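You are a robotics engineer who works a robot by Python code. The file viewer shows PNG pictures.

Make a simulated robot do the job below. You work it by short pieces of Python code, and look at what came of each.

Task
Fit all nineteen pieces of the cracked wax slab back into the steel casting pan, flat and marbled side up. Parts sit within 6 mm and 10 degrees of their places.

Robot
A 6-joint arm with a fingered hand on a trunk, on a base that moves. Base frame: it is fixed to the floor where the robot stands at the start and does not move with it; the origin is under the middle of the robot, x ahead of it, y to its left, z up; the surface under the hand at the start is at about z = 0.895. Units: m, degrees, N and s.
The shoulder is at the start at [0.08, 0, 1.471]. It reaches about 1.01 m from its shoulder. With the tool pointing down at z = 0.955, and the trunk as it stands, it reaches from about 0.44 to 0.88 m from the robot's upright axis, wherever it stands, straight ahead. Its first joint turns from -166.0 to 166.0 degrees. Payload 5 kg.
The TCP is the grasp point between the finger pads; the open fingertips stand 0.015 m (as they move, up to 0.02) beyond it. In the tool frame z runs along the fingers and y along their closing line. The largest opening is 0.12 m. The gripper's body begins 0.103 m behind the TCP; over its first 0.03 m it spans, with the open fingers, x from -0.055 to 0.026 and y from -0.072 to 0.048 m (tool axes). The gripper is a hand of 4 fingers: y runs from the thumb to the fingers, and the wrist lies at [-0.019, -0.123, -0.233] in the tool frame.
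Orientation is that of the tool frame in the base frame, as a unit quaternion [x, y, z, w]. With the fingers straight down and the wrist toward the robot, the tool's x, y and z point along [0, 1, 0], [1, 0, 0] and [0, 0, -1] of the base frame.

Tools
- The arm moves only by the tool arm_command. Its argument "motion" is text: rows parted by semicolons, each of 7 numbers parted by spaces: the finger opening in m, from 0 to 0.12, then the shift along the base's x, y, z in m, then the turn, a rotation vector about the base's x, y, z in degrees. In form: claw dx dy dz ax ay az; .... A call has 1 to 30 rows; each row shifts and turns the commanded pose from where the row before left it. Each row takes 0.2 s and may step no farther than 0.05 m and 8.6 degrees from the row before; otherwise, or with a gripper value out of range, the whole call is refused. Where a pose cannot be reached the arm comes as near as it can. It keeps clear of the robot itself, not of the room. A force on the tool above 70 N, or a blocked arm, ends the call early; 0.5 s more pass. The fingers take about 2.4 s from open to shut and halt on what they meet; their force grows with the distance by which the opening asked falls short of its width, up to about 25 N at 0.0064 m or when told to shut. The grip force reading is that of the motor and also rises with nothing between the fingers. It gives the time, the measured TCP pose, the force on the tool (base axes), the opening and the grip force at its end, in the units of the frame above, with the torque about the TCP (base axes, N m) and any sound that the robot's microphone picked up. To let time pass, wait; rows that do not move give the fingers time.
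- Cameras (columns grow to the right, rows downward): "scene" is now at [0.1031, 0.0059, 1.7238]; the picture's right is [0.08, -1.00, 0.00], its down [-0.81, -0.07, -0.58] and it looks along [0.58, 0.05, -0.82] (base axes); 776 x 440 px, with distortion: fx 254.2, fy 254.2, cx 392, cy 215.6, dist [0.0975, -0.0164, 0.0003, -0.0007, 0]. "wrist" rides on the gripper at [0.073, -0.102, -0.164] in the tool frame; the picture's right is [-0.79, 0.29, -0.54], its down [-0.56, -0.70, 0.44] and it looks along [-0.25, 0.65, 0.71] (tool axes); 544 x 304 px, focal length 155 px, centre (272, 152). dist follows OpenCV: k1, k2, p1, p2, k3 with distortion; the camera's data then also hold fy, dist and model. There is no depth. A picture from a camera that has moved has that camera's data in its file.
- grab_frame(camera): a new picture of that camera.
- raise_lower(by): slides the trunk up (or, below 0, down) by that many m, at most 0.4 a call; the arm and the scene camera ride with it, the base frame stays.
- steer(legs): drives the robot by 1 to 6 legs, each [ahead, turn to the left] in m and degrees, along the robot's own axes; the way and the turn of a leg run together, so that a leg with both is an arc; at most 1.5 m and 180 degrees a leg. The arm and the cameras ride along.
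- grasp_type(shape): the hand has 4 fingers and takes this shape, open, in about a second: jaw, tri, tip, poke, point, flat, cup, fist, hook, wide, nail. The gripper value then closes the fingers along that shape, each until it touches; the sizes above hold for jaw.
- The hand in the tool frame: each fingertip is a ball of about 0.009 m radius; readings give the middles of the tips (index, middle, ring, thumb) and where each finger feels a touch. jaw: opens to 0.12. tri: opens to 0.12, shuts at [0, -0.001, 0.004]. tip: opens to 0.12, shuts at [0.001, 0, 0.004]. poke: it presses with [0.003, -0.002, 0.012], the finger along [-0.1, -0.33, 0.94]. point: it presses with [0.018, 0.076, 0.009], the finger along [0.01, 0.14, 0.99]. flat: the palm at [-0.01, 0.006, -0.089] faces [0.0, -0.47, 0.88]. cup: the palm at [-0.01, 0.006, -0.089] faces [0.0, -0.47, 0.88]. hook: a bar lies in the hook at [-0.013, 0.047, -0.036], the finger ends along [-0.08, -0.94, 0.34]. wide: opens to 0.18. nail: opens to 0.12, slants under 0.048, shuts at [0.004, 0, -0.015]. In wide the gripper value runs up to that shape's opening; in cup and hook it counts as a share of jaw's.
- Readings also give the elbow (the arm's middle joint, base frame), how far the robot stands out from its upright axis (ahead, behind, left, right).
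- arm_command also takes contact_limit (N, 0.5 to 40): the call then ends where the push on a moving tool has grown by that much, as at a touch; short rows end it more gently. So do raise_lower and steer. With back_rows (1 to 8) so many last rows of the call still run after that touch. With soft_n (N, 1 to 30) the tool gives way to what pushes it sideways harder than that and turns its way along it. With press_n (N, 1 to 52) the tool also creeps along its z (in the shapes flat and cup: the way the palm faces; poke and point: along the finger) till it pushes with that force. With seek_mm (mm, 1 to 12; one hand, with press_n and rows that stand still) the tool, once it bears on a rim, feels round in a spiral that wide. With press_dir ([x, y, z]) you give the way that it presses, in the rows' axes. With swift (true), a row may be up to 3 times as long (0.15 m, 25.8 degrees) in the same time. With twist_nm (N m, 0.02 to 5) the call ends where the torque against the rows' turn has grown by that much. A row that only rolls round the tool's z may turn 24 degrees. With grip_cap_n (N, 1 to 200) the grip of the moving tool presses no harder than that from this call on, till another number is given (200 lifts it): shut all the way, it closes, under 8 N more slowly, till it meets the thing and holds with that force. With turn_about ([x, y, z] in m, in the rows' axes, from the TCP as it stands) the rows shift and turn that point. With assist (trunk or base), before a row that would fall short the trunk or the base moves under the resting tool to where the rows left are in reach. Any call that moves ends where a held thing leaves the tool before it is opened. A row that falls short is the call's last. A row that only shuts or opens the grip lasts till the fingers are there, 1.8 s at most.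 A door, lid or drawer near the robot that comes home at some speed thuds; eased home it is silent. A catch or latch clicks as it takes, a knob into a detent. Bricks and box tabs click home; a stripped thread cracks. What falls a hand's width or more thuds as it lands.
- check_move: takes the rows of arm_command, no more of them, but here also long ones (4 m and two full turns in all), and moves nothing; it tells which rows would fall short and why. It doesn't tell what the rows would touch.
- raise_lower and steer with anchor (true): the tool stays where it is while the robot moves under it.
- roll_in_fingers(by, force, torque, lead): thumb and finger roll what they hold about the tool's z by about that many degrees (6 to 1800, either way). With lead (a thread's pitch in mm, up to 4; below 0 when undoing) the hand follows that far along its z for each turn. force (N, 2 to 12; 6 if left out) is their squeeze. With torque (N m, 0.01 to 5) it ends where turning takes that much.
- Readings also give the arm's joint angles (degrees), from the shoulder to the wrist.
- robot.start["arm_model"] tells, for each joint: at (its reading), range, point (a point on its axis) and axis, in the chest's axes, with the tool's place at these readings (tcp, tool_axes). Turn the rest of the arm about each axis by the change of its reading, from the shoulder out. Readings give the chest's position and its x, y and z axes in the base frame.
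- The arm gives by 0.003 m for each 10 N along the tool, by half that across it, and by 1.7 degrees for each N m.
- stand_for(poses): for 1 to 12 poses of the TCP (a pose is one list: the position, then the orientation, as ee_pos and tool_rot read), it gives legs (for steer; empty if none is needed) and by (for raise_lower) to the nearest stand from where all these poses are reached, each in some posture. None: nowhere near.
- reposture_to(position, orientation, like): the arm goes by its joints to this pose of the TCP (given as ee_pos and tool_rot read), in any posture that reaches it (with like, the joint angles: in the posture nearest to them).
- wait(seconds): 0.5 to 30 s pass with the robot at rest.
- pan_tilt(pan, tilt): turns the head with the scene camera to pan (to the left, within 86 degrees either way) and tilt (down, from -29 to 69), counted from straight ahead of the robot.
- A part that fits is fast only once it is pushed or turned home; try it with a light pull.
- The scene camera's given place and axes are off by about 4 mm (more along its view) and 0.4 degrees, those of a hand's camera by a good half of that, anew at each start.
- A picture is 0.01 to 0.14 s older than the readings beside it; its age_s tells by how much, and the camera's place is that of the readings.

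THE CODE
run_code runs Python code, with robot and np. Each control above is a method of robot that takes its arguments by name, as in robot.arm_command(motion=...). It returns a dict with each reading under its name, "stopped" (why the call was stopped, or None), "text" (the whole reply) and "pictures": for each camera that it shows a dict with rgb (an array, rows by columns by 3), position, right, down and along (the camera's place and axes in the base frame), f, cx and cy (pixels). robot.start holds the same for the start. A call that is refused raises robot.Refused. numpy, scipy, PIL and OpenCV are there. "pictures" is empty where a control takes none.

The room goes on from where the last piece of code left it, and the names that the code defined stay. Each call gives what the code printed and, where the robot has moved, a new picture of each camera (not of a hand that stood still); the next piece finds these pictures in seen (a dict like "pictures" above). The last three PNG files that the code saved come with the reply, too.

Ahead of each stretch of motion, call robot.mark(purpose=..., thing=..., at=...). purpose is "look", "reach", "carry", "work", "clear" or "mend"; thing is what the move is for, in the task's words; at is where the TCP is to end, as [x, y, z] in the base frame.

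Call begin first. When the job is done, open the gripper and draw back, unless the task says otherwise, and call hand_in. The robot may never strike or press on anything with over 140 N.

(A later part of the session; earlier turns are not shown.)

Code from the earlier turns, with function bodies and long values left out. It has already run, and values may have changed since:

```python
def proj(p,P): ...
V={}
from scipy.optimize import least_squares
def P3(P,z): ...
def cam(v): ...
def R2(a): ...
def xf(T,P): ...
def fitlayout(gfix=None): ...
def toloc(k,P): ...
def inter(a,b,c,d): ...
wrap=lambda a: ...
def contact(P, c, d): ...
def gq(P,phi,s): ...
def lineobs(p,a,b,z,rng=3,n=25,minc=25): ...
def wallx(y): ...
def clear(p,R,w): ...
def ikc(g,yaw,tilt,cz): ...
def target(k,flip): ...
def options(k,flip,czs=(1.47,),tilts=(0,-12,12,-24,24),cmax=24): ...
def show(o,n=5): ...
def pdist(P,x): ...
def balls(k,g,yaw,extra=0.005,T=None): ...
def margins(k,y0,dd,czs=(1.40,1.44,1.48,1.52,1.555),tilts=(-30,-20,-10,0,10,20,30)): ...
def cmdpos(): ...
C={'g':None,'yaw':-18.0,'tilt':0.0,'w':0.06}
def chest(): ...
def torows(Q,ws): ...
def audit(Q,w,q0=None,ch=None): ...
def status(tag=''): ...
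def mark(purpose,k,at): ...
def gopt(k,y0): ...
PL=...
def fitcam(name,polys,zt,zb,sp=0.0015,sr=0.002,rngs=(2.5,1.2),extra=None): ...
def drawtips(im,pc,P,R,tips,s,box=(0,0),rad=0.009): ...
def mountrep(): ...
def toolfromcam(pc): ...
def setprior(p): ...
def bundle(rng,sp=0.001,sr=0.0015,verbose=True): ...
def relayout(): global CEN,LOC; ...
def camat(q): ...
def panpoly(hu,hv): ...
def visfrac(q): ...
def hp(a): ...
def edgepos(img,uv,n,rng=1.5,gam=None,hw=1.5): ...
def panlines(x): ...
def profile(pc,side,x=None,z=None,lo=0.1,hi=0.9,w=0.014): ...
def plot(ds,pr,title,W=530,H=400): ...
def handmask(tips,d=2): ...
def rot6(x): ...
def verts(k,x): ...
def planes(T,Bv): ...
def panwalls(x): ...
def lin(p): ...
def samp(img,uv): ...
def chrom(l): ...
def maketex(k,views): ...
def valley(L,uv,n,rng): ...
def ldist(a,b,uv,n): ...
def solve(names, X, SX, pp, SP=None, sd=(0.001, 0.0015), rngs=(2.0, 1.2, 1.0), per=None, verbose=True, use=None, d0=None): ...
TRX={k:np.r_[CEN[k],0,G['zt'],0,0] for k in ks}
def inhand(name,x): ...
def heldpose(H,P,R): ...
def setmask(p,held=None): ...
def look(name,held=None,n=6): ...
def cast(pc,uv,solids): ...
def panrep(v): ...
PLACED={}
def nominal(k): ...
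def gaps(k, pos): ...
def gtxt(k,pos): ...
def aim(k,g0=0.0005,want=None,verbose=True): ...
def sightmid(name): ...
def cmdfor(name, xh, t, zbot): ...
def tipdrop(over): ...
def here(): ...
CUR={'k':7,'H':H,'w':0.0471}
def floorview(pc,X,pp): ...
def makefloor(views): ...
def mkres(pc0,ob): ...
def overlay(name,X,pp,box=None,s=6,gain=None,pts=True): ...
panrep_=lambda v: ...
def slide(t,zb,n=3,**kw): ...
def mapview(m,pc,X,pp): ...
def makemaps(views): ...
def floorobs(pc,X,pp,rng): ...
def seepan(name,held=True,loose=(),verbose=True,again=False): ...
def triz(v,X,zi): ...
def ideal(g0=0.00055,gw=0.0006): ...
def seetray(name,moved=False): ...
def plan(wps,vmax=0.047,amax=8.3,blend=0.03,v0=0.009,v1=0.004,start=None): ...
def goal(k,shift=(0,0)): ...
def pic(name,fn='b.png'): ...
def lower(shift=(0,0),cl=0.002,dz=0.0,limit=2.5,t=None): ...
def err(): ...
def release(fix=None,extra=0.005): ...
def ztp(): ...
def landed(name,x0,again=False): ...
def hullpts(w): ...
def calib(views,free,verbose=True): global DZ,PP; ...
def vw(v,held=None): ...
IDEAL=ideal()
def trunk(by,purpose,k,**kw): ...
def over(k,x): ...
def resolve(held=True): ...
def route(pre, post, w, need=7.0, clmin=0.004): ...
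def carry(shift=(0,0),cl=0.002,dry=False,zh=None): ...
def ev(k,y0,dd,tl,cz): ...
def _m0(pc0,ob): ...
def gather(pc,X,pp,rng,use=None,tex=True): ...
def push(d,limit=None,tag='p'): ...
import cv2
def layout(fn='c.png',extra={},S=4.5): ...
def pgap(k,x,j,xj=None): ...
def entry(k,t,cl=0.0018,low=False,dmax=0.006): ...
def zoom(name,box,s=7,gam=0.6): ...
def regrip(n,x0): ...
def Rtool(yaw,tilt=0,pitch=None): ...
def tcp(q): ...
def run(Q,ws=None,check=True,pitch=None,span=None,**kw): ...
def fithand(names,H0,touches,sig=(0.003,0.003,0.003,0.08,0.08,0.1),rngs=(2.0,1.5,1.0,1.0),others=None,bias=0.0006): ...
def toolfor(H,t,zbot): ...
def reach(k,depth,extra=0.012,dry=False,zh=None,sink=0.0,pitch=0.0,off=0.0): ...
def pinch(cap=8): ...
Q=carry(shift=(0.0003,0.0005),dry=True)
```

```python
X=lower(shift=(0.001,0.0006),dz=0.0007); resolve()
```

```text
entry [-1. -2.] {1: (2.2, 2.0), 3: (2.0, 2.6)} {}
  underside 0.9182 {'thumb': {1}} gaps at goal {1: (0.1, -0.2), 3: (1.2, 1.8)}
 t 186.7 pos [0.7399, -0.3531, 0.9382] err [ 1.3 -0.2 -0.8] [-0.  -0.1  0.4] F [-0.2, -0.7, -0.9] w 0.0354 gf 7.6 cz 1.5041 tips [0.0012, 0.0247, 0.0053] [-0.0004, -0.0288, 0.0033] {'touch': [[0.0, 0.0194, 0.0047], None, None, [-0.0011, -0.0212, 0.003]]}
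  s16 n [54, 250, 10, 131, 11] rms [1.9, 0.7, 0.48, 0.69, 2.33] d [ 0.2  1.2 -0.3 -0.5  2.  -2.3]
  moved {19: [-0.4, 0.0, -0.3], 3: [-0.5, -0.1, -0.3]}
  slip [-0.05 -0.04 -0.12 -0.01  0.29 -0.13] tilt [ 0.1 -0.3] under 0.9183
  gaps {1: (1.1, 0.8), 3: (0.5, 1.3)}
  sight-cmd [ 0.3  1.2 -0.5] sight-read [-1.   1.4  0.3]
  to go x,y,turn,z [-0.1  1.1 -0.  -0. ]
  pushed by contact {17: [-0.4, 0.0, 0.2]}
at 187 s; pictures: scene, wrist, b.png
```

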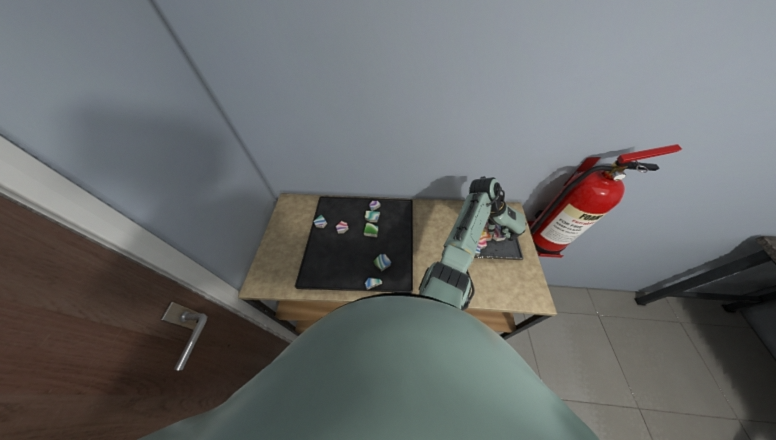

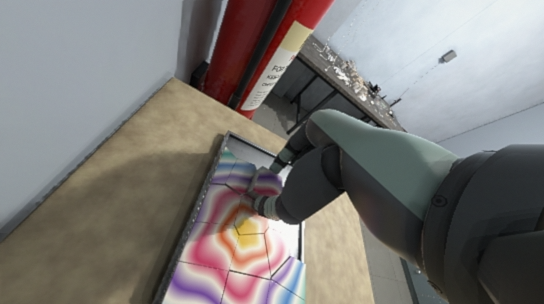

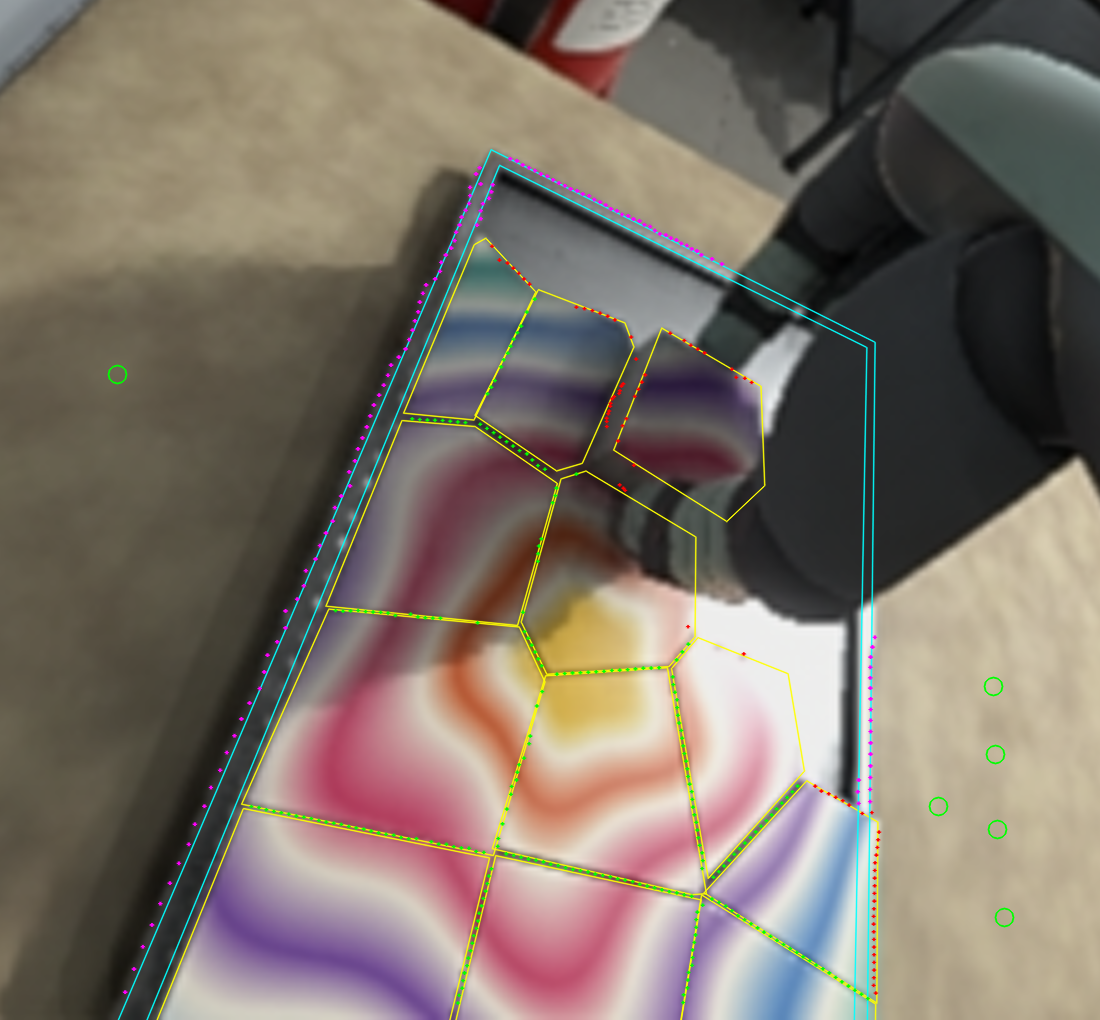

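```python
X=release()
```

```text
t 188.2 pos [0.7398, -0.3531, 0.9382] err [ 1.2 -0.2 -0.8] [0.  0.  0.4] F [0.0, -0.5, -0.2] w 0.0454 gf 0.1 cz 1.5041 tips [0.001, 0.0315, 0.0047] [0.0007, -0.033, 0.0041] {'mean force': [-0.02, -0.15, -0.19]}
  r16 n [66, 273, 11, 130, 11] rms [1.54, 0.67, 0.52, 0.37, 2.13] d [ 0.1  1.2 -0.3 -0.5  1.4 -2.3]
  moved {17: [0.3, -0.0, -0.2]}
  sight-cmd [ 0.3  1.3 -0.5] sight-read [-0.9  1.4  0.3]
  landed 16 shift [-1.2  0.5 -0.1] free fit dz,tilt [ 1.5  1.8 -1.1] +- [1.7 1.2 1.2] gaps {1: (0.9, 0.4), 3: (1.7, 2.5)} off nominal [0.8 1.4] -0.2
at 188 s; pictures: scene, wrist, b.png
```

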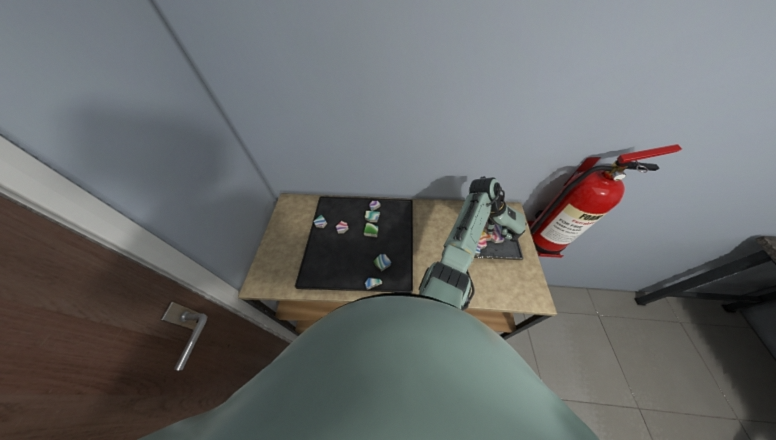

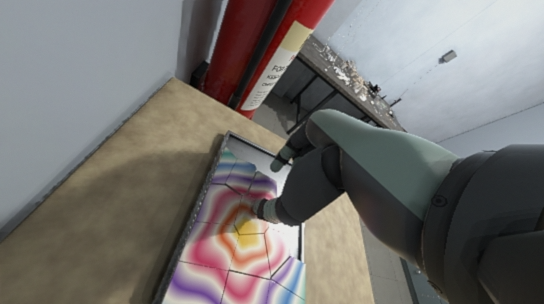

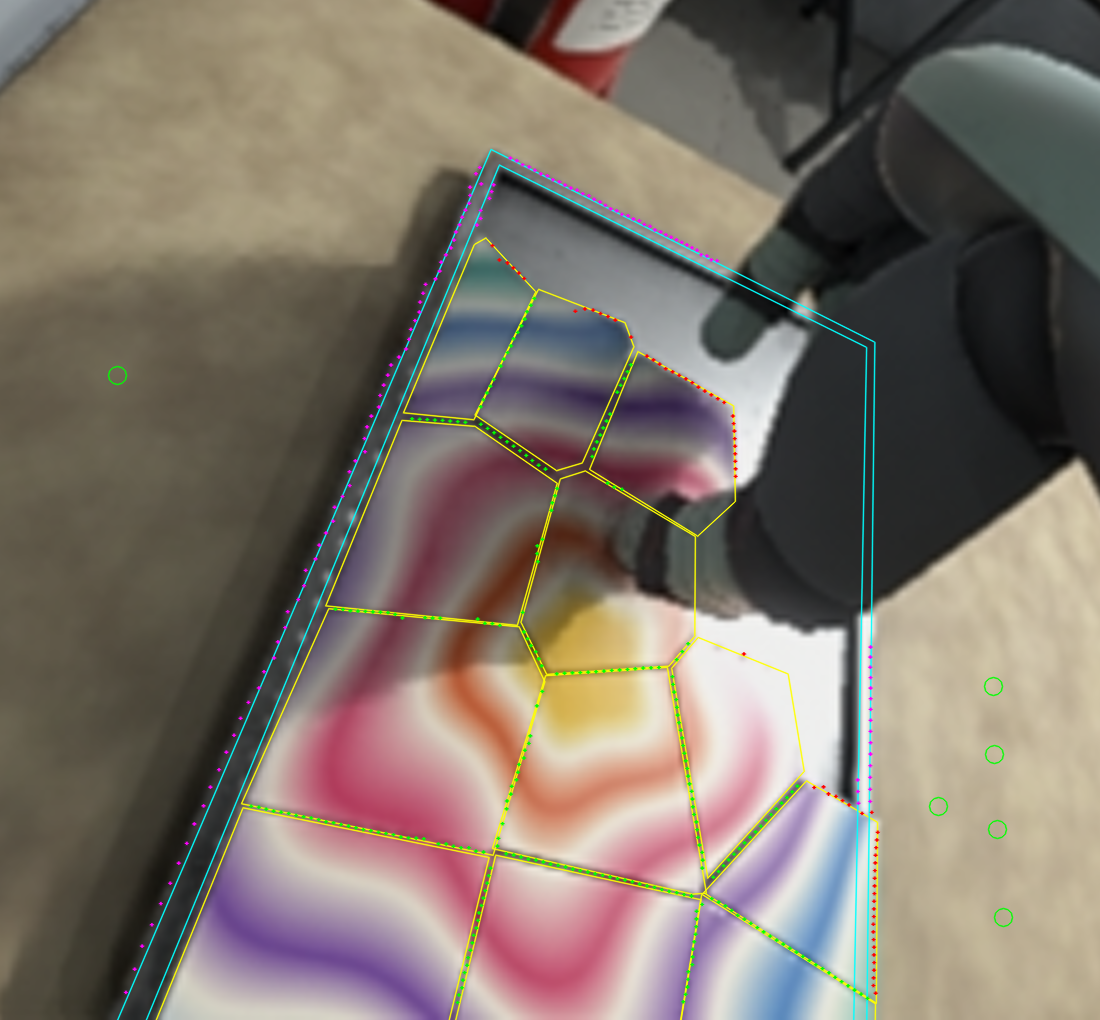

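```python
print(gopt(6,-66)); C['pitch']=-2.5; print(ev(6,-66,29,0,chest()[2])); C['pitch']=0.0
r=reach(6,0.0016,pitch=-2.5); X=pinch()
```

```text
{'phi': 114, 's': np.float64(0.0), 'ang': np.float64(1.2865035505903561), 'off': np.float64(0.00013599086420311088), 'vd': np.float64(0.007421027206246062), 'c': array([ 0.00015064, -0.00033834]), 'w': np.float64(0.041798659428050264), 'e': (0, 3), 'cost': np.float64(1.4904898468950225)}
16/11 50/46 cl 113 149
  route (0, 0) {'n': 18.0, 'mg': 9.3, 'at': 12.0, 'cl': 64.8, 'clat': 0.0, 'dq': 5.0}
reach 6 g 1 42 open 0.0538 mg 9.3 cl 66.1 max turn 2.51
 t 192.4 pos [0.7351, 0.2435, 0.9203] err [ 0.   0.1 -0.1] [0.2 0.2 0. ] F [0.7, 0.1, -0.5] w 0.0522 gf 0.1 cz 1.5041 tips [0.0006, 0.0363, 0.0048] [0.0006, -0.037, 0.0038] {}
  o6 n [220, 0, 4, 0, 0] rms [0.86, 0, 0.57, 0, 0] d [ 1.5 -0.6  0.2 -0.3 -0.1 -2.5]
  sight-cmd [ 1.2 -0.5  0.2] sight-read [ 1.1 -0.6  0.3]
  correct [-2.  -0.6 -0.2]
 t 193.7 pos [0.7334, 0.2429, 0.9196] err [ 0.3  0.1 -0.6] [0.2 0.2 0. ] F [-0.2, -0.1, 0.1] w 0.04 gf 8.0 cz 1.5041 tips [-0.0002, 0.028, 0.0051] [-0.0003, -0.0281, 0.0033] {'touch': [[-0.0006, 0.0209, 0.0044], None, None, [-0.0008, -0.0203, 0.0028]]}
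  g6 n [219, 0, 4, 0, 0] rms [0.79, 0, 0.56, 0, 0] d [ 1.7 -0.6  0.2 -0.5 -0.3 -2.5]
  sight-cmd [ 1.5 -0.6 -0.1] sight-read [ 1.2 -0.7  0.6]
  piece moved [ 0.84 -1.77 -0.25] +- [0.1  0.24 0.36]
  in hand [-0.2  1.4  2.2] depth index, thumb [1.8, 2.4]
at 194 s; pictures: scene, wrist, a.png
```

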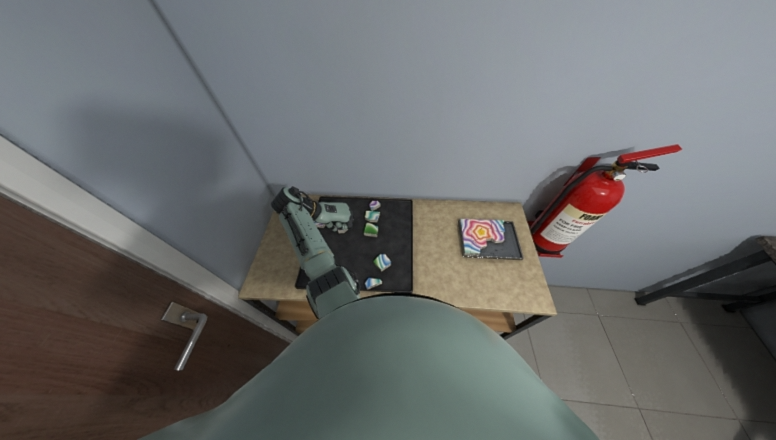

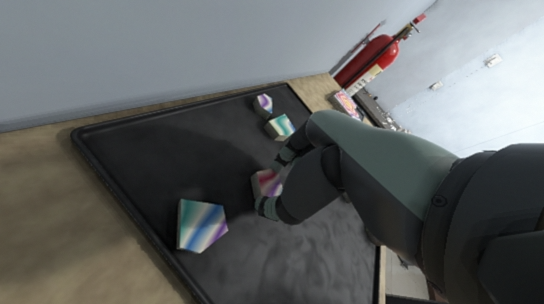

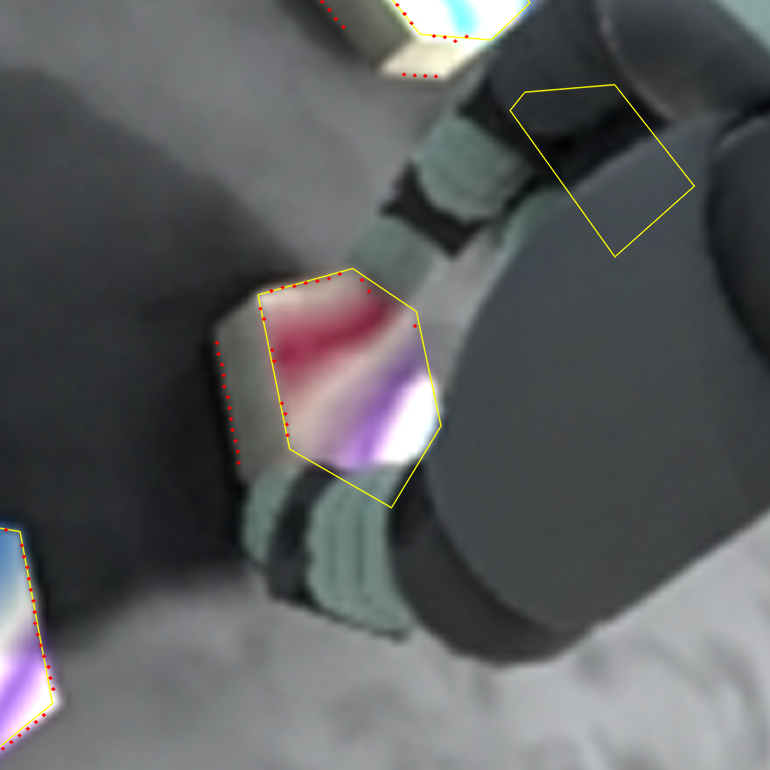

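```python
OFFP=np.array([0.0012,-0.0015,0.0009])
Q=carry(shift=(0.0008,0.0004),dry=True)
if audit(Q,CUR['w'])['mg']>2: X=carry(shift=(0.0008,0.0004))
```

```text
entry [-4.1 -1.8] {1: (4.8, 4.1), 19: (2.0, 2.0), 16: (2.2, 2.0)} {}
  release underside 0.9168 {'index': {16, 1}, 'thumb': {19}}
  route (0, 0) {'n': 17.0, 'mg': 11.2, 'at': 2.0, 'cl': 114.5, 'clat': 0.0, 'dq': 8.2}
carry 6 [  0.6999  -0.3236   0.9431 -37.5322   0.    ]
entry [-4.1 -1.8] {1: (4.8, 4.1), 19: (2.0, 2.0), 16: (2.2, 2.0)} {}
  release underside 0.9168 {'index': {16, 1}, 'thumb': {19}}
  route (0, 0) {'n': 17.0, 'mg': 11.2, 'at': 2.0, 'cl': 114.5, 'clat': 0.0, 'dq': 8.2}
carry 6 [  0.6999  -0.3236   0.9431 -37.5322   0.    ]
 t 197.6 pos [0.6997, -0.3251, 0.9465] err [-0.1 -1.6 -0.6] [ 0.3  0.2 -0. ] F [-0.1, 0.0, 0.1] w 0.0395 gf 8.3 cz 1.5041 tips [-0.0002, 0.028, 0.0051] [-0.0004, -0.0284, 0.0035] {'touch': [[-0.0004, 0.0214, 0.0039], None, None, [-0.0004, -0.0201, 0.0035]]}
  c6 n [140, 147, 12, 136, 38] rms [1.59, 1.3, 0.41, 0.82, 1.58] d [-2.   1.4 -0.5 -0.8 -1.2  1.1]
  moved {19: [0.6, 0.0, -0.3], 8: [0.1, -0.3, 0.0]}
  slip [ 0.43  0.02  0.61 -0.01  0.27 -0.03] tilt [ 0.4 -0.1] under 0.9263
  gaps {1: (5.1, 4.7), 19: (2.8, 3.2), 16: (1.8, 1.7)}
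  sight-cmd [-1.8  0.5 -0.7] sight-read [-1.7  2.1 -0.1]
at 198 s; pictures: scene, wrist, b.png
```

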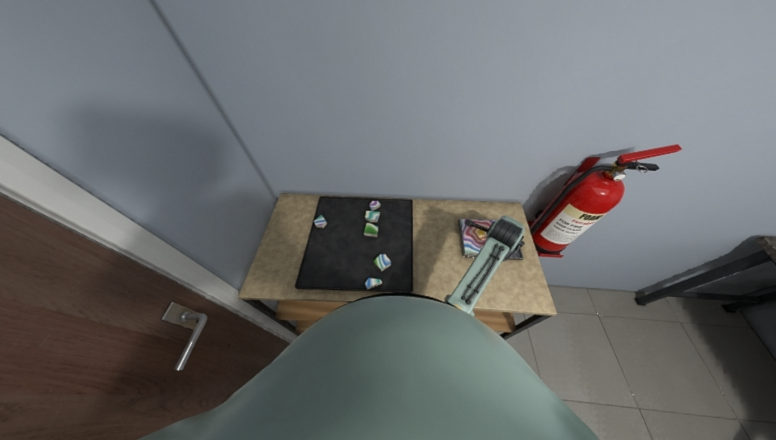

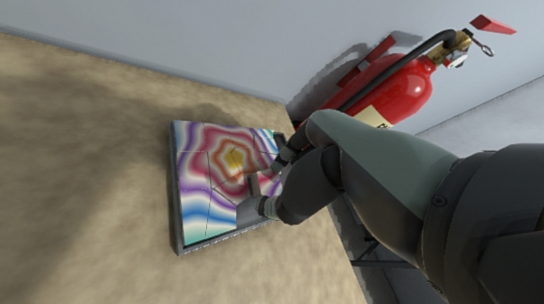

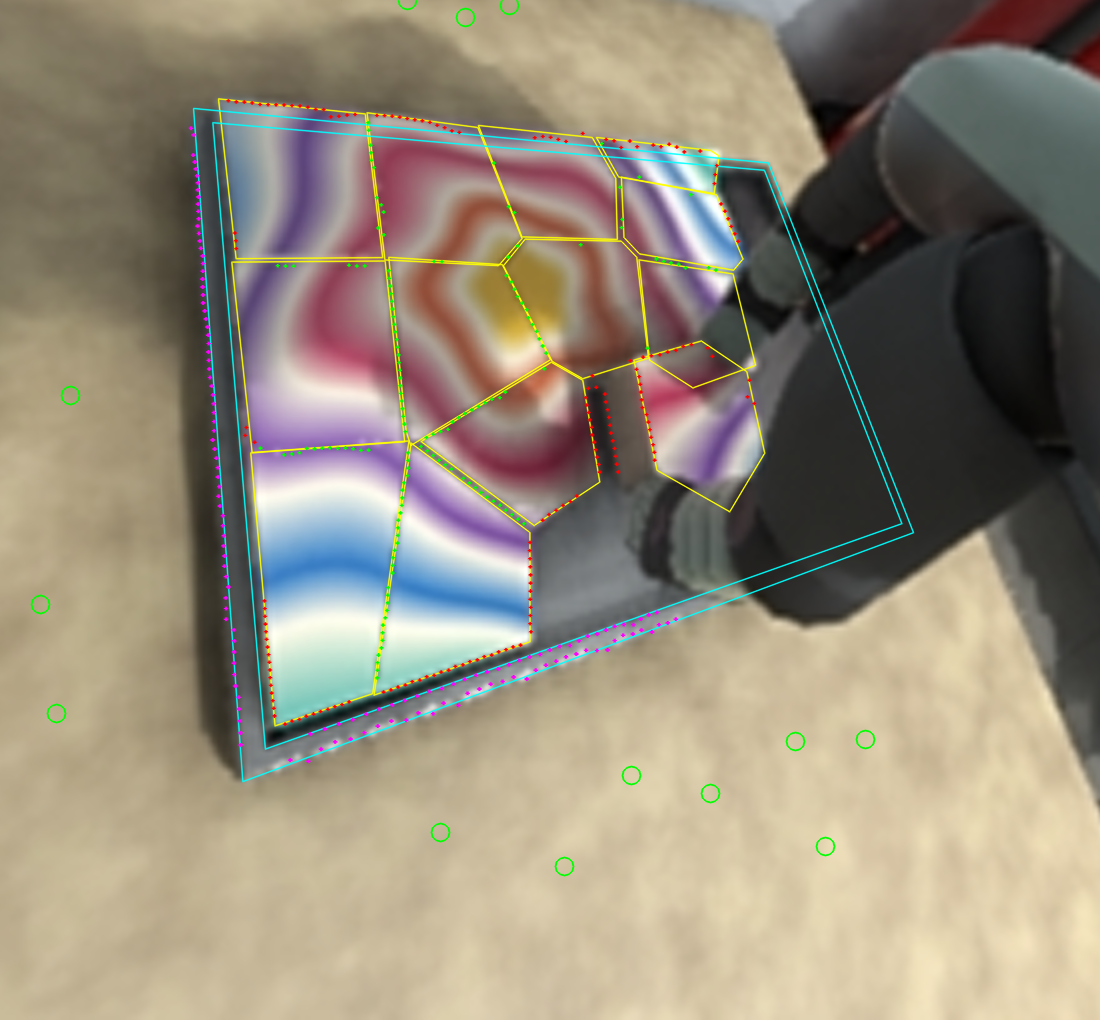

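```python
X=lower(shift=(0.001,0.0005),dz=0.0006); resolve()
```

```text
entry [-4.3 -1.9] {1: (4.7, 4.0), 19: (2.0, 2.1), 16: (2.2, 2.0)} {}
  underside 0.9174 {'index': {16, 1}, 'thumb': {19}} gaps at goal {1: (0.1, -0.6), 19: (-0.1, -0.0), 16: (-0.0, -0.3)}
 t 198.9 pos [0.7048, -0.3217, 0.9382] err [ 0.4 -1.   0. ] [ 0.3  0.3 -0. ] F [-0.5, 0.5, -0.4] w 0.0395 gf 7.2 cz 1.5041 tips [-0.0002, 0.028, 0.0051] [-0.0004, -0.0284, 0.0035] {'touch': [[-0.0003, 0.0218, 0.004], None, None, [-0.0001, -0.0208, 0.0028]]}
  s6 n [147, 155, 11, 138, 36] rms [1.43, 1.26, 0.43, 0.87, 1.77] d [-1.5  0.6 -1.   0.4 -1.2  0.7]
  moved {1: [1.0, -0.1, 0.1], 19: [0.2, 0.5, -0.6], 8: [-0.0, -0.3, 0.1]}
  slip [ 0.09 -0.08  0.75  0.01  0.1  -0.03] tilt [ 0.4 -0. ] under 0.9171
  gaps {1: (0.2, -0.2), 19: (0.5, 1.3), 16: (-1.2, -1.2)}
  sight-cmd [-1.   0.2 -0.9] sight-read [-1.4  1.2 -1. ]
  to go x,y,turn,z [-0.8  0.4 -0.7  0.2]
  pushed by contact {17: [-0.6, 0.2, 0.3], 19: [-0.3, -0.1, 0.3], 16: [0.7, -0.6, -0.1]}
at 199 s; pictures: scene, wrist, b.png
```

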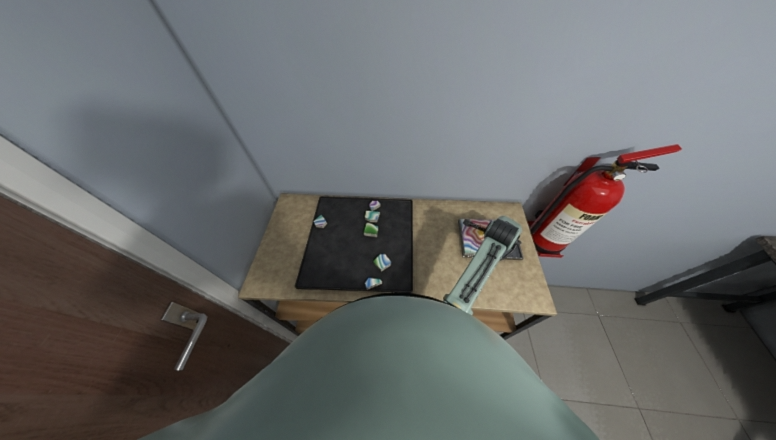

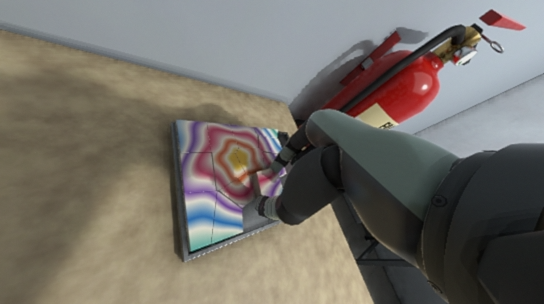

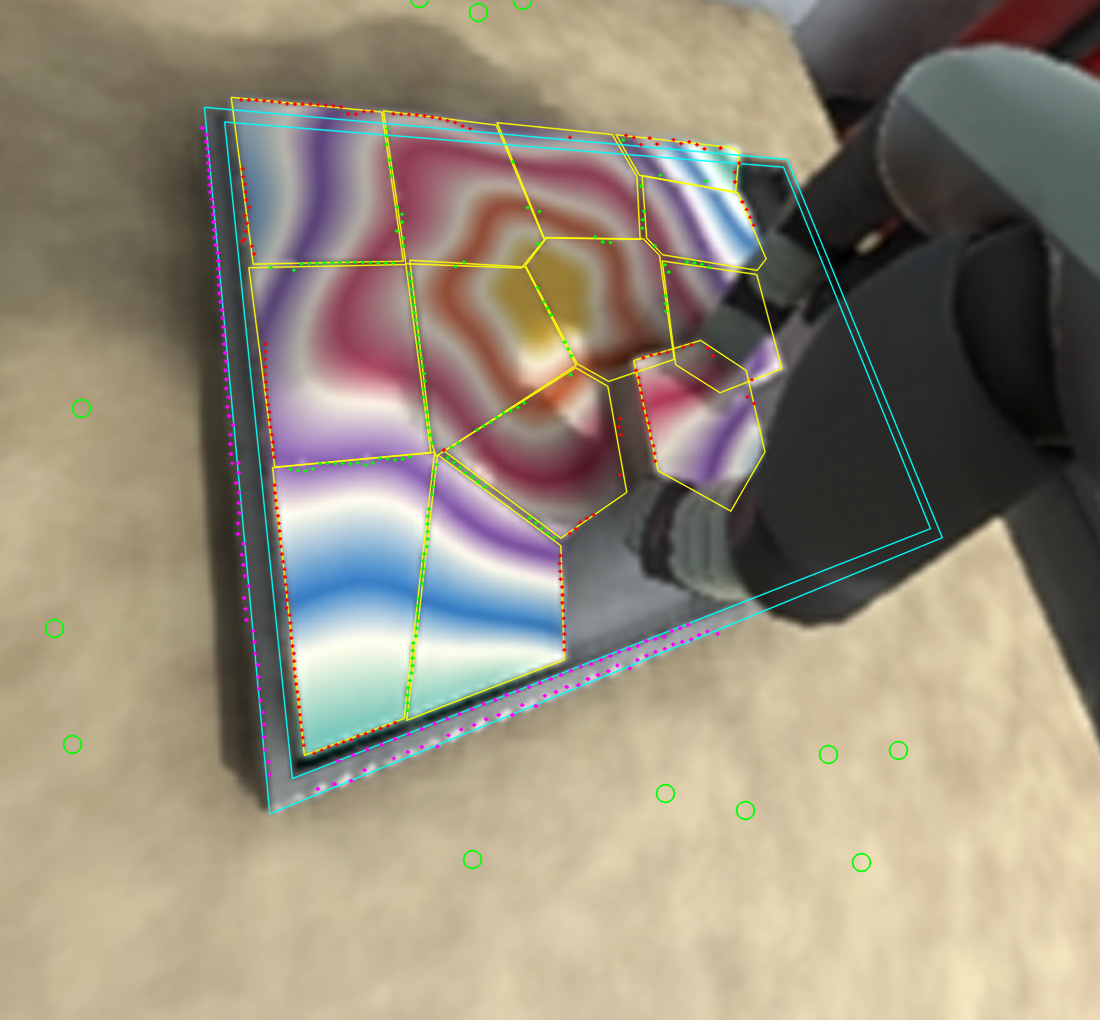

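```python
X=release(fix=(-0.5,0.3,0,0))
```

```text
t 201.1 pos [0.7042, -0.3217, 0.9375] err [ 0.3 -1.3 -0.7] [ 0.2  0.3 -0. ] F [0.2, -0.5, 0.6] w 0.047 gf 0.1 cz 1.5041 tips [0.0004, 0.0326, 0.005] [-0.0014, -0.0327, 0.0035] {'mean force': [-0.09, 0.16, 0.3]}
  r6 n [159, 157, 12, 129, 36] rms [1.26, 1.23, 0.43, 0.86, 1.88] d [-1.   1.2 -0.6  0.3 -0.7  1.8]
  moved {17: [0.6, -0.2, -0.2], 1: [-0.1, 0.3, -0.2], 19: [-0.0, 1.1, -0.1]}
  sight-cmd [-0.5  0.7 -1. ] sight-read [-0.8  2.  -0.3]
  landed 6 shift [-0.1 -0.1  0.6] free fit dz,tilt [ 0.7  1.3 -0.3] +- [1.4 1.3 2. ] gaps {1: (0.6, 0.5), 19: (1.1, 2.2), 16: (0.1, 0.4)} off nominal [2.4 1.3] 1.0
at 201 s; pictures: scene, wrist, b.png
```

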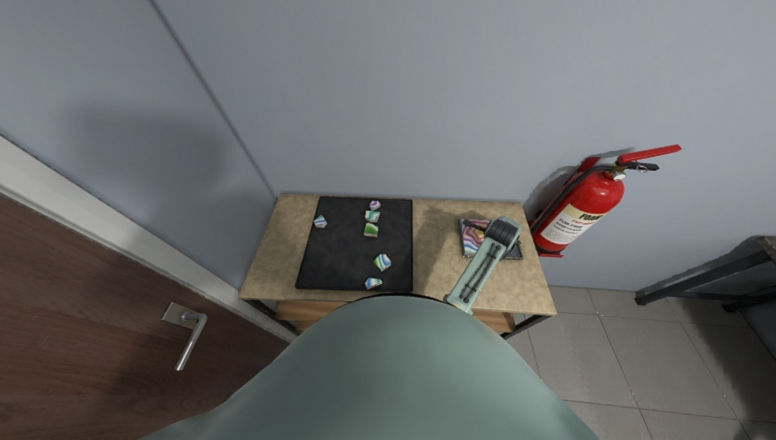

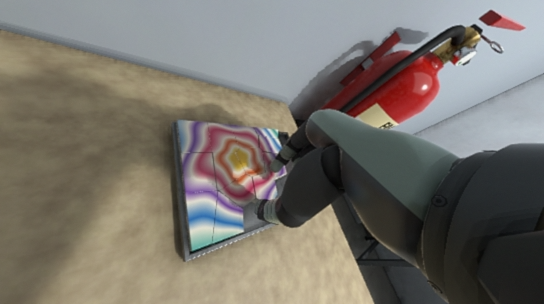

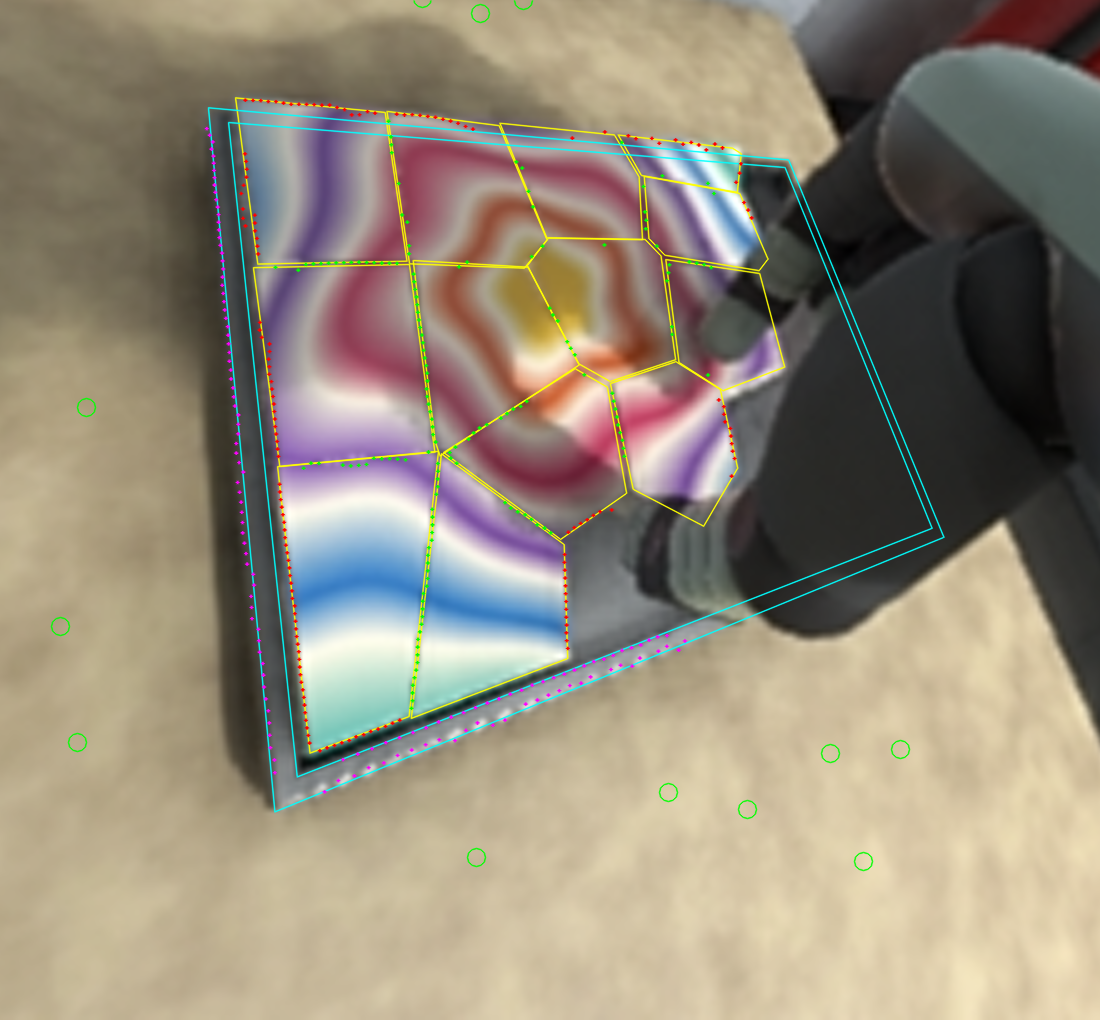

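```python
TY=np.array([0.692,0.162,0.035,0.195,0.193,0.908])
def typt(T,i,s):
    n=np.array([[1,0],[0,1],[-1,0],[0,-1]][i],float); u=np.array([-n[1],n[0]]); l=(n+np.outer(s,u))*T[3:5]; return np.c_[T[:2]+l@R2(T[2]).T,np.full(len(s),T[5])],R2(T[2])@n
vs=['2','3','4','5','o1','g1','o19','g19','o8','g8','o18','o3','g3','o16','g16','o6','g6','o17','o12','o15','o5','o4']
for it,rng in enumerate((5,3,2)):
    ob=[]
    for v in vs:
        pc=cam(v); g=V[v]['rgb'].astype(np.float32); gr=g[...,0]*0.6+g[...,1]*0.4
        for i in range(4):
            s=np.linspace(-0.9,0.9,37); P,n=typt(TY,i,s)
            if (pc['position'][:2]-P[18,:2])@n>-0.03: continue
            a=proj(pc,P); b=proj(pc,typt(TY,i,s+0.01)[0]); o=proj(pc,P+np.r_[n*0.002,0]); dep=(P-pc['position'])@pc['along']
            for j in range(len(s)):
                if dep[j]<0.05 or not(8<a[j,0]<536 and 8<a[j,1]<296): continue
                t=(b[j]-a[j])/np.linalg.norm(b[j]-a[j]); m=np.array([t[1],-t[0]]); m*=np.sign(m@(o[j]-a[j])); d=np.arange(-rng-2,rng+2.01,0.25); uv=(a[j]+np.outer(d,m)).astype(np.float32)
                c=cv2.remap(g,uv[None,:,0],uv[None,:,1],cv2.INTER_LINEAR)[0]; f=c[:,0]*0.6+c[:,1]*0.4; df=f[4:]-f[:-4]; q=int(np.argmax(df))
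                out=c[min(q+9,len(c)-1)]
                if df[q]>14 and 3<q<len(df)-4 and out[0]>out[2]+12 and f[max(q-3,0)]<70: ob.append((v,i,s[j],a[j]+m*d[q+2],m))
    cams={v:cam(v) for v in vs}
    res=lambda T:np.array([(proj(cams[v],typt(T,i,np.array([s]))[0])[0]-p)@m for v,i,s,p,m in ob])
    S=least_squares(res,TY,loss='soft_l1',f_scale=0.5,x_scale=0.001); TY=S.x; print(TY.round(4),np.bincount([o[1] for o in ob]),np.sqrt(np.mean(res(TY)**2)).round(2))
def rimd(p): return (TY[3:5]-np.abs((np.asarray(p)-TY[:2])@R2(TY[2]))).min()
for k in TRX:
    y0=PL[k][0]; g=gopt(k,y0); a=xf(TRX[k][:3],g['c']); u=np.array([np.cos(np.radians(y0)),np.sin(np.radians(y0))])
    print(k,'centre of tip to outer rim edge: index open/shut',[round(rimd(a+u*(g['w']/2+e))*1e3,1) for e in (0.015,0.0065)],'thumb',[round(rimd(a-u*(g['w']/2+e))*1e3,1) for e in (0.0155,0.0075)])
print('18:',rimd([0.8547,-0.0325]),rimd([0.8551,-0.0302]))
```

```text
[0.6937 0.1633 0.0326 0.1999 0.1996 0.9044] [ 42 223 165 157] 0.5
[0.6937 0.1632 0.0327 0.2    0.1997 0.9044] [ 42 279 160 158] 0.38
[0.6937 0.1632 0.0326 0.2    0.1997 0.9044] [ 45 277 159 159] 0.32
2 centre of tip to outer rim edge: index open/shut [np.float64(4.9), np.float64(12.2)] thumb [np.float64(63.9), np.float64(57.1)]
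9 centre of tip to outer rim edge: index open/shut [np.float64(21.9), np.float64(26.7)] thumb [np.float64(62.0), np.float64(57.5)]
10 centre of tip to outer rim edge: index open/shut [np.float64(94.1), np.float64(95.2)] thumb [np.float64(105.3), np.float64(104.2)]
11 centre of tip to outer rim edge: index open/shut [np.float64(123.1), np.float64(131.5)] thumb [np.float64(161.5), np.float64(162.2)]
13 centre of tip to outer rim edge: index open/shut [np.float64(81.3), np.float64(87.5)] thumb [np.float64(74.9), np.float64(80.4)]
14 centre of tip to outer rim edge: index open/shut [np.float64(52.7), np.float64(44.4)] thumb [np.float64(-0.6), np.float64(7.3)]
18: -0.0010989425622573712 0.0011867949340969852
at 201 s; pictures: none, as the robot has not moved
```

```python
print(gopt(9,-54)); C0=C['pitch']; C['pitch']=0; print(ev(9,-54,-41,8,chest()[2])); C['pitch']=C0
r=reach(9,0.0018,pitch=0.0); X=pinch()
```

```text
{'phi': 126, 's': np.float64(-0.001), 'ang': np.float64(6.524564619067626), 'off': np.float64(0.0001477068842564242), 'vd': np.float64(0.00646677114131875), 'c': array([ 0.00135154, -0.00015893]), 'w': np.float64(0.040821921746939244), 'e': (0, 2), 'cost': np.float64(6.746124945452262)}
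32/34 29/25 cl 17 159
  route (0, 0) {'n': 15.0, 'mg': 32.6, 'at': 15.0, 'cl': 16.7, 'clat': 14.0, 'dq': 7.4}
reach 9 g 7 41 open 0.0528 mg 32.6 cl 16.7 max turn 1.77
 t 204.6 pos [0.8548, 0.1302, 0.9179] err [ 1.4  0.1 -2.3] [ 0.2 -0.1 -0. ] F [-0.2, 0.0, -0.7] w 0.0524 gf 0.0 cz 1.5041 tips [0.0003, 0.0348, 0.0055] [-0.0006, -0.0358, 0.0031] {}
  o9 n [191, 0, 2, 0, 0] rms [0.9, 0, 0.41, 0, 0] d [ 0.5 -1.1  0.4 -1.2 -0.  -0.9]
  sight-cmd [ 1.1 -1.3 -0.6] sight-read [-0.2 -1.3  1.7]
  correct [-1.9  0.2  0.6]
 t 206.6 pos [0.8521, 0.1301, 0.9199] err [ 0.6 -0.2 -0.9] [ 0.2 -0.1 -0. ] F [-0.7, 1.1, 0.0] w 0.039 gf 8.3 cz 1.5041 tips [0.0013, 0.0257, 0.0033] [-0.0001, -0.0286, 0.0034] {'touch': [[-0.0002, 0.0202, 0.0039], None, None, [-0.0014, -0.0214, 0.0031]]}
  g9 n [200, 0, 2, 0, 0] rms [0.79, 0, 0.4, 0, 0] d [ 1.  -0.7  0.9 -1.  -0.5 -0.7]
  sight-cmd [ 1.3 -1.   0.6] sight-read [ 0.7 -0.8  1.4]
  piece moved [ 0.66 -0.45  1.53] +- [0.29 0.26 0.94]
  in hand [-0.9 -0.   3.2] depth index, thumb [-0.2, 0.1]
at 207 s; pictures: scene, wrist, a.png
```

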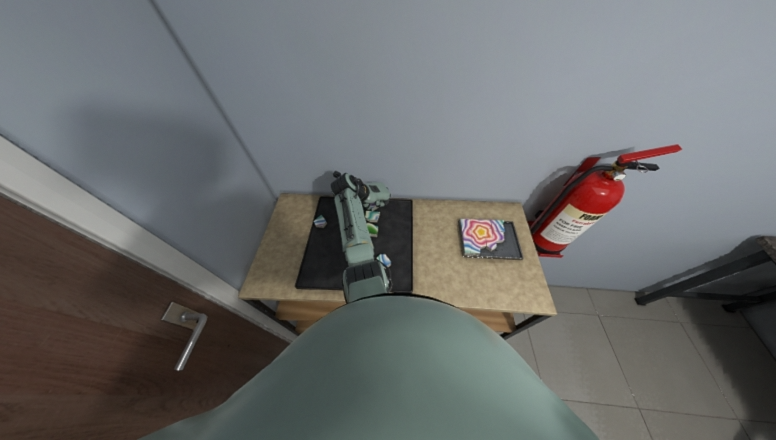

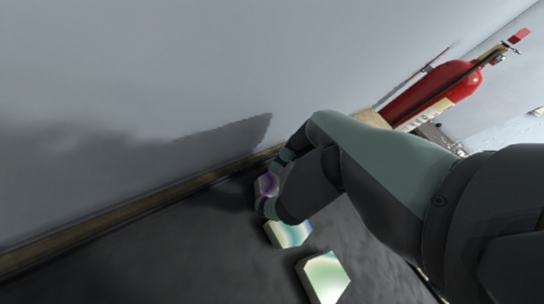

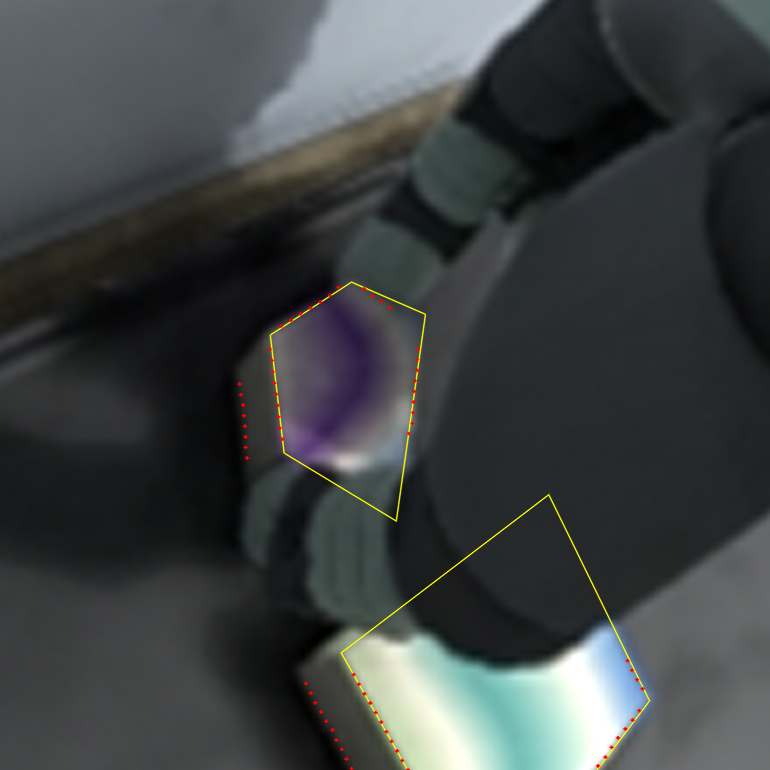

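```python
OFFP=np.array([0.0004,-0.0012,0.0006])
print(gtxt(9,{**PLACED,9:IDEAL[9]}))
Q=carry(shift=(0.001,0.0005),dry=True)
if audit(Q,CUR['w'])['mg']>2: X=carry(shift=(0.001,0.0005))
```

```text
{19: (1.6, 2.1), 8: (1.0, 0.9), 6: (1.9, 1.4), 'front': (2.9, 2.7)}
entry [-2.3 -1.3] {19: (3.1, 3.6), 8: (2.0, 2.0), 6: (2.5, 2.0), 'front': (1.6, 1.4)} {}
  release underside 0.9164 {'index': {6}, 'thumb': {8, 19}}
  route (0, 0) {'n': 15.0, 'mg': 23.9, 'at': 9.0, 'cl': 18.6, 'clat': 0.0, 'dq': 5.2}
carry 9 [  0.6721  -0.3019   0.944  -96.5597   8.    ]
entry [-2.3 -1.3] {19: (3.1, 3.6), 8: (2.0, 2.0), 6: (2.5, 2.0), 'front': (1.6, 1.4)} {}
  release underside 0.9164 {'index': {6}, 'thumb': {8, 19}}
  route (0, 0) {'n': 15.0, 'mg': 23.9, 'at': 9.0, 'cl': 18.6, 'clat': 0.0, 'dq': 5.2}
carry 9 [  0.6721  -0.3019   0.944  -96.5597   8.    ]
 t 210.0 pos [0.6716, -0.3015, 0.9509] err [0.  0.3 2.9] [0.3 0.1 0.3] F [-0.1, 0.0, 0.2] w 0.0372 gf 8.3 cz 1.5041 tips [0.0013, 0.0257, 0.0033] [0.0012, -0.0289, 0.0038] {'touch': [[0.0, 0.0202, 0.004], None, None, [0.0, -0.0212, 0.0034]]}
  c9 n [71, 223, 13, 94, 13] rms [1.46, 0.92, 0.4, 0.44, 1.82] d [ 0.1  1.1 -0.6  2.   1.5 -0.9]
  moved {16: [-0.1, 0.4, -0.8]}
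  slip [ 0.45 -0.32 -0.88 -0.01 -0.02 -0.1 ] tilt [0.4 0.2] under 0.9275
  gaps {19: (2.5, 2.7), 8: (1.9, 1.6), 6: (2.2, 1.6), 'front': (2.5, 1.8)}
  sight-cmd [-0.2  1.7  0.8] sight-read [-0.2  1.4 -2.1]
at 210 s; pictures: scene, wrist, b.png
```

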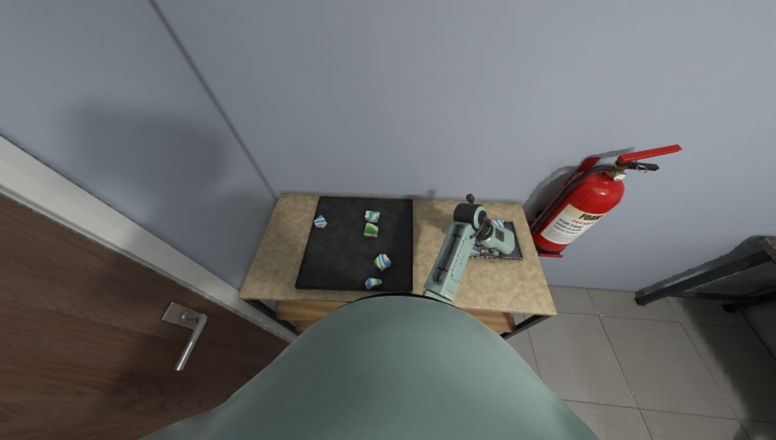

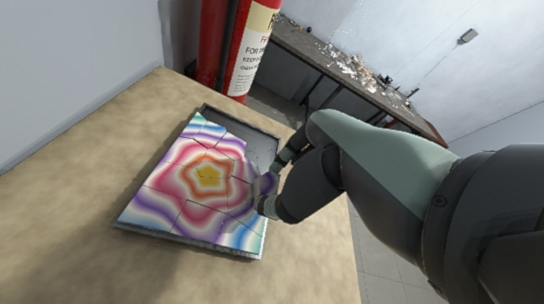

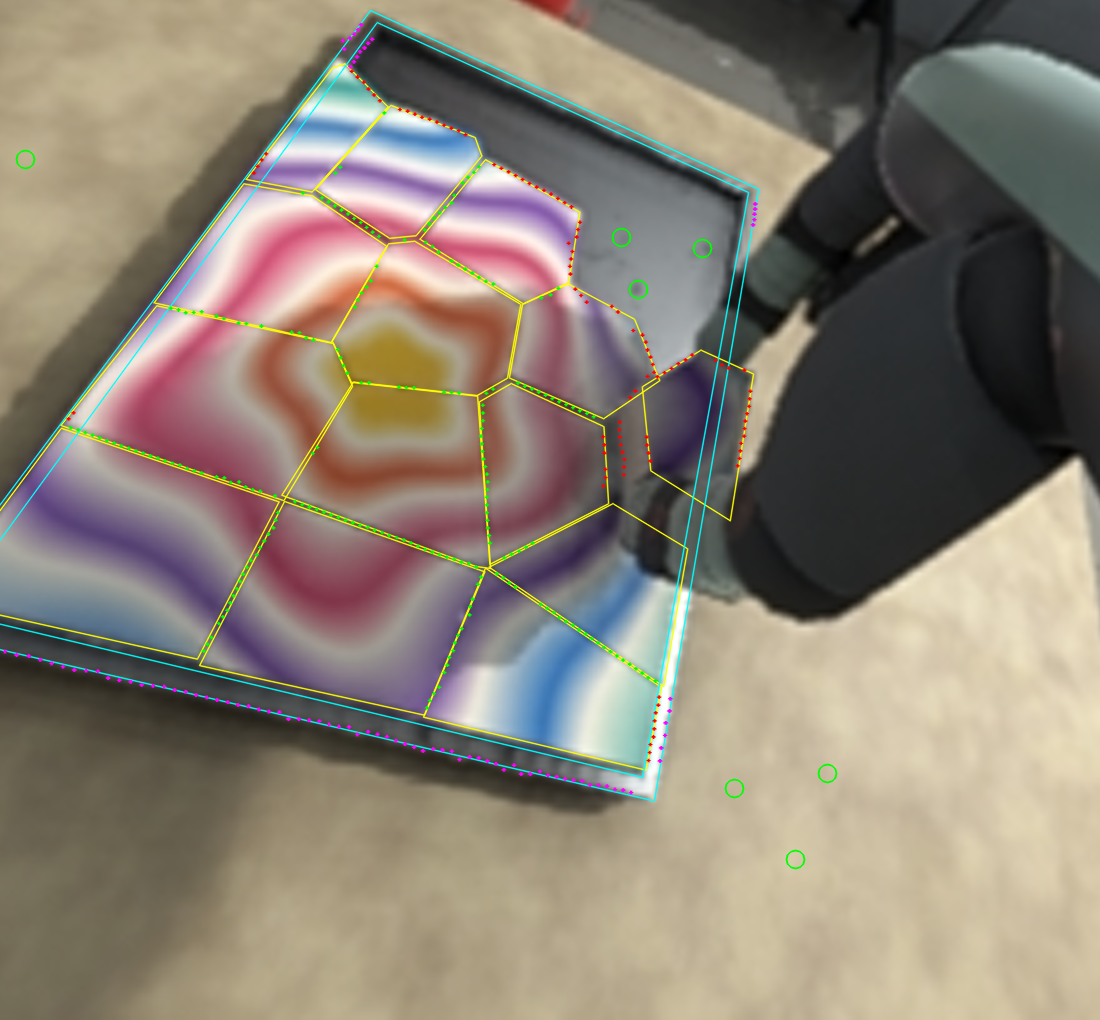

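```python
X=lower(shift=(0.001,0.0008),dz=0.0008); resolve()
```

```text
entry [-2.2 -1.6] {19: (3.0, 3.4), 8: (2.1, 2.0), 6: (2.4, 2.0), 'front': (1.7, 1.5)} {}
  underside 0.9170 {'index': {6}, 'thumb': {8}} gaps at goal {19: (0.3, 0.8), 8: (0.1, 0.0), 6: (1.6, 1.2), 'front': (3.9, 3.7)}
 t 211.3 pos [0.6729, -0.3006, 0.9375] err [-0.4 -0.1 -0. ] [ 0.2 -0.   0.1] F [-0.3, 0.1, 0.2] w 0.0375 gf 7.5 cz 1.5041 tips [0.0013, 0.0257, 0.0033] [0.0012, -0.0289, 0.0038] {'touch': [[0.0004, 0.0197, 0.0042], None, None, [-0.0001, -0.0223, 0.0041]]}
  s9 n [78, 241, 13, 93, 13] rms [1.73, 0.87, 0.42, 0.47, 2.19] d [ 0.2  0.7 -0.7  1.5  1.9 -1.1]
  moved {1: [-0.1, 0.0, -0.3], 19: [-0.2, -0.0, 0.3], 8: [0.1, 0.3, 0.2], 6: [-0.1, -0.1, -0.3]}
  slip [ 0.07 -0.15 -0.45 -0.    0.01 -0.03] tilt [0.2 0.1] under 0.9155
  gaps {19: (0.8, 0.9), 8: (1.4, 1.1), 6: (1.2, 0.8), 'front': (3.9, 3.4)}
  sight-cmd [-0.4  1.  -0.7] sight-read [-0.1  1.1 -0.7]
  to go x,y,turn,z [0.2 0.8 0.3 1.5]
  pushed by contact {17: [-0.5, 0.0, 0.3]}
at 211 s; pictures: scene, wrist, b.png
```

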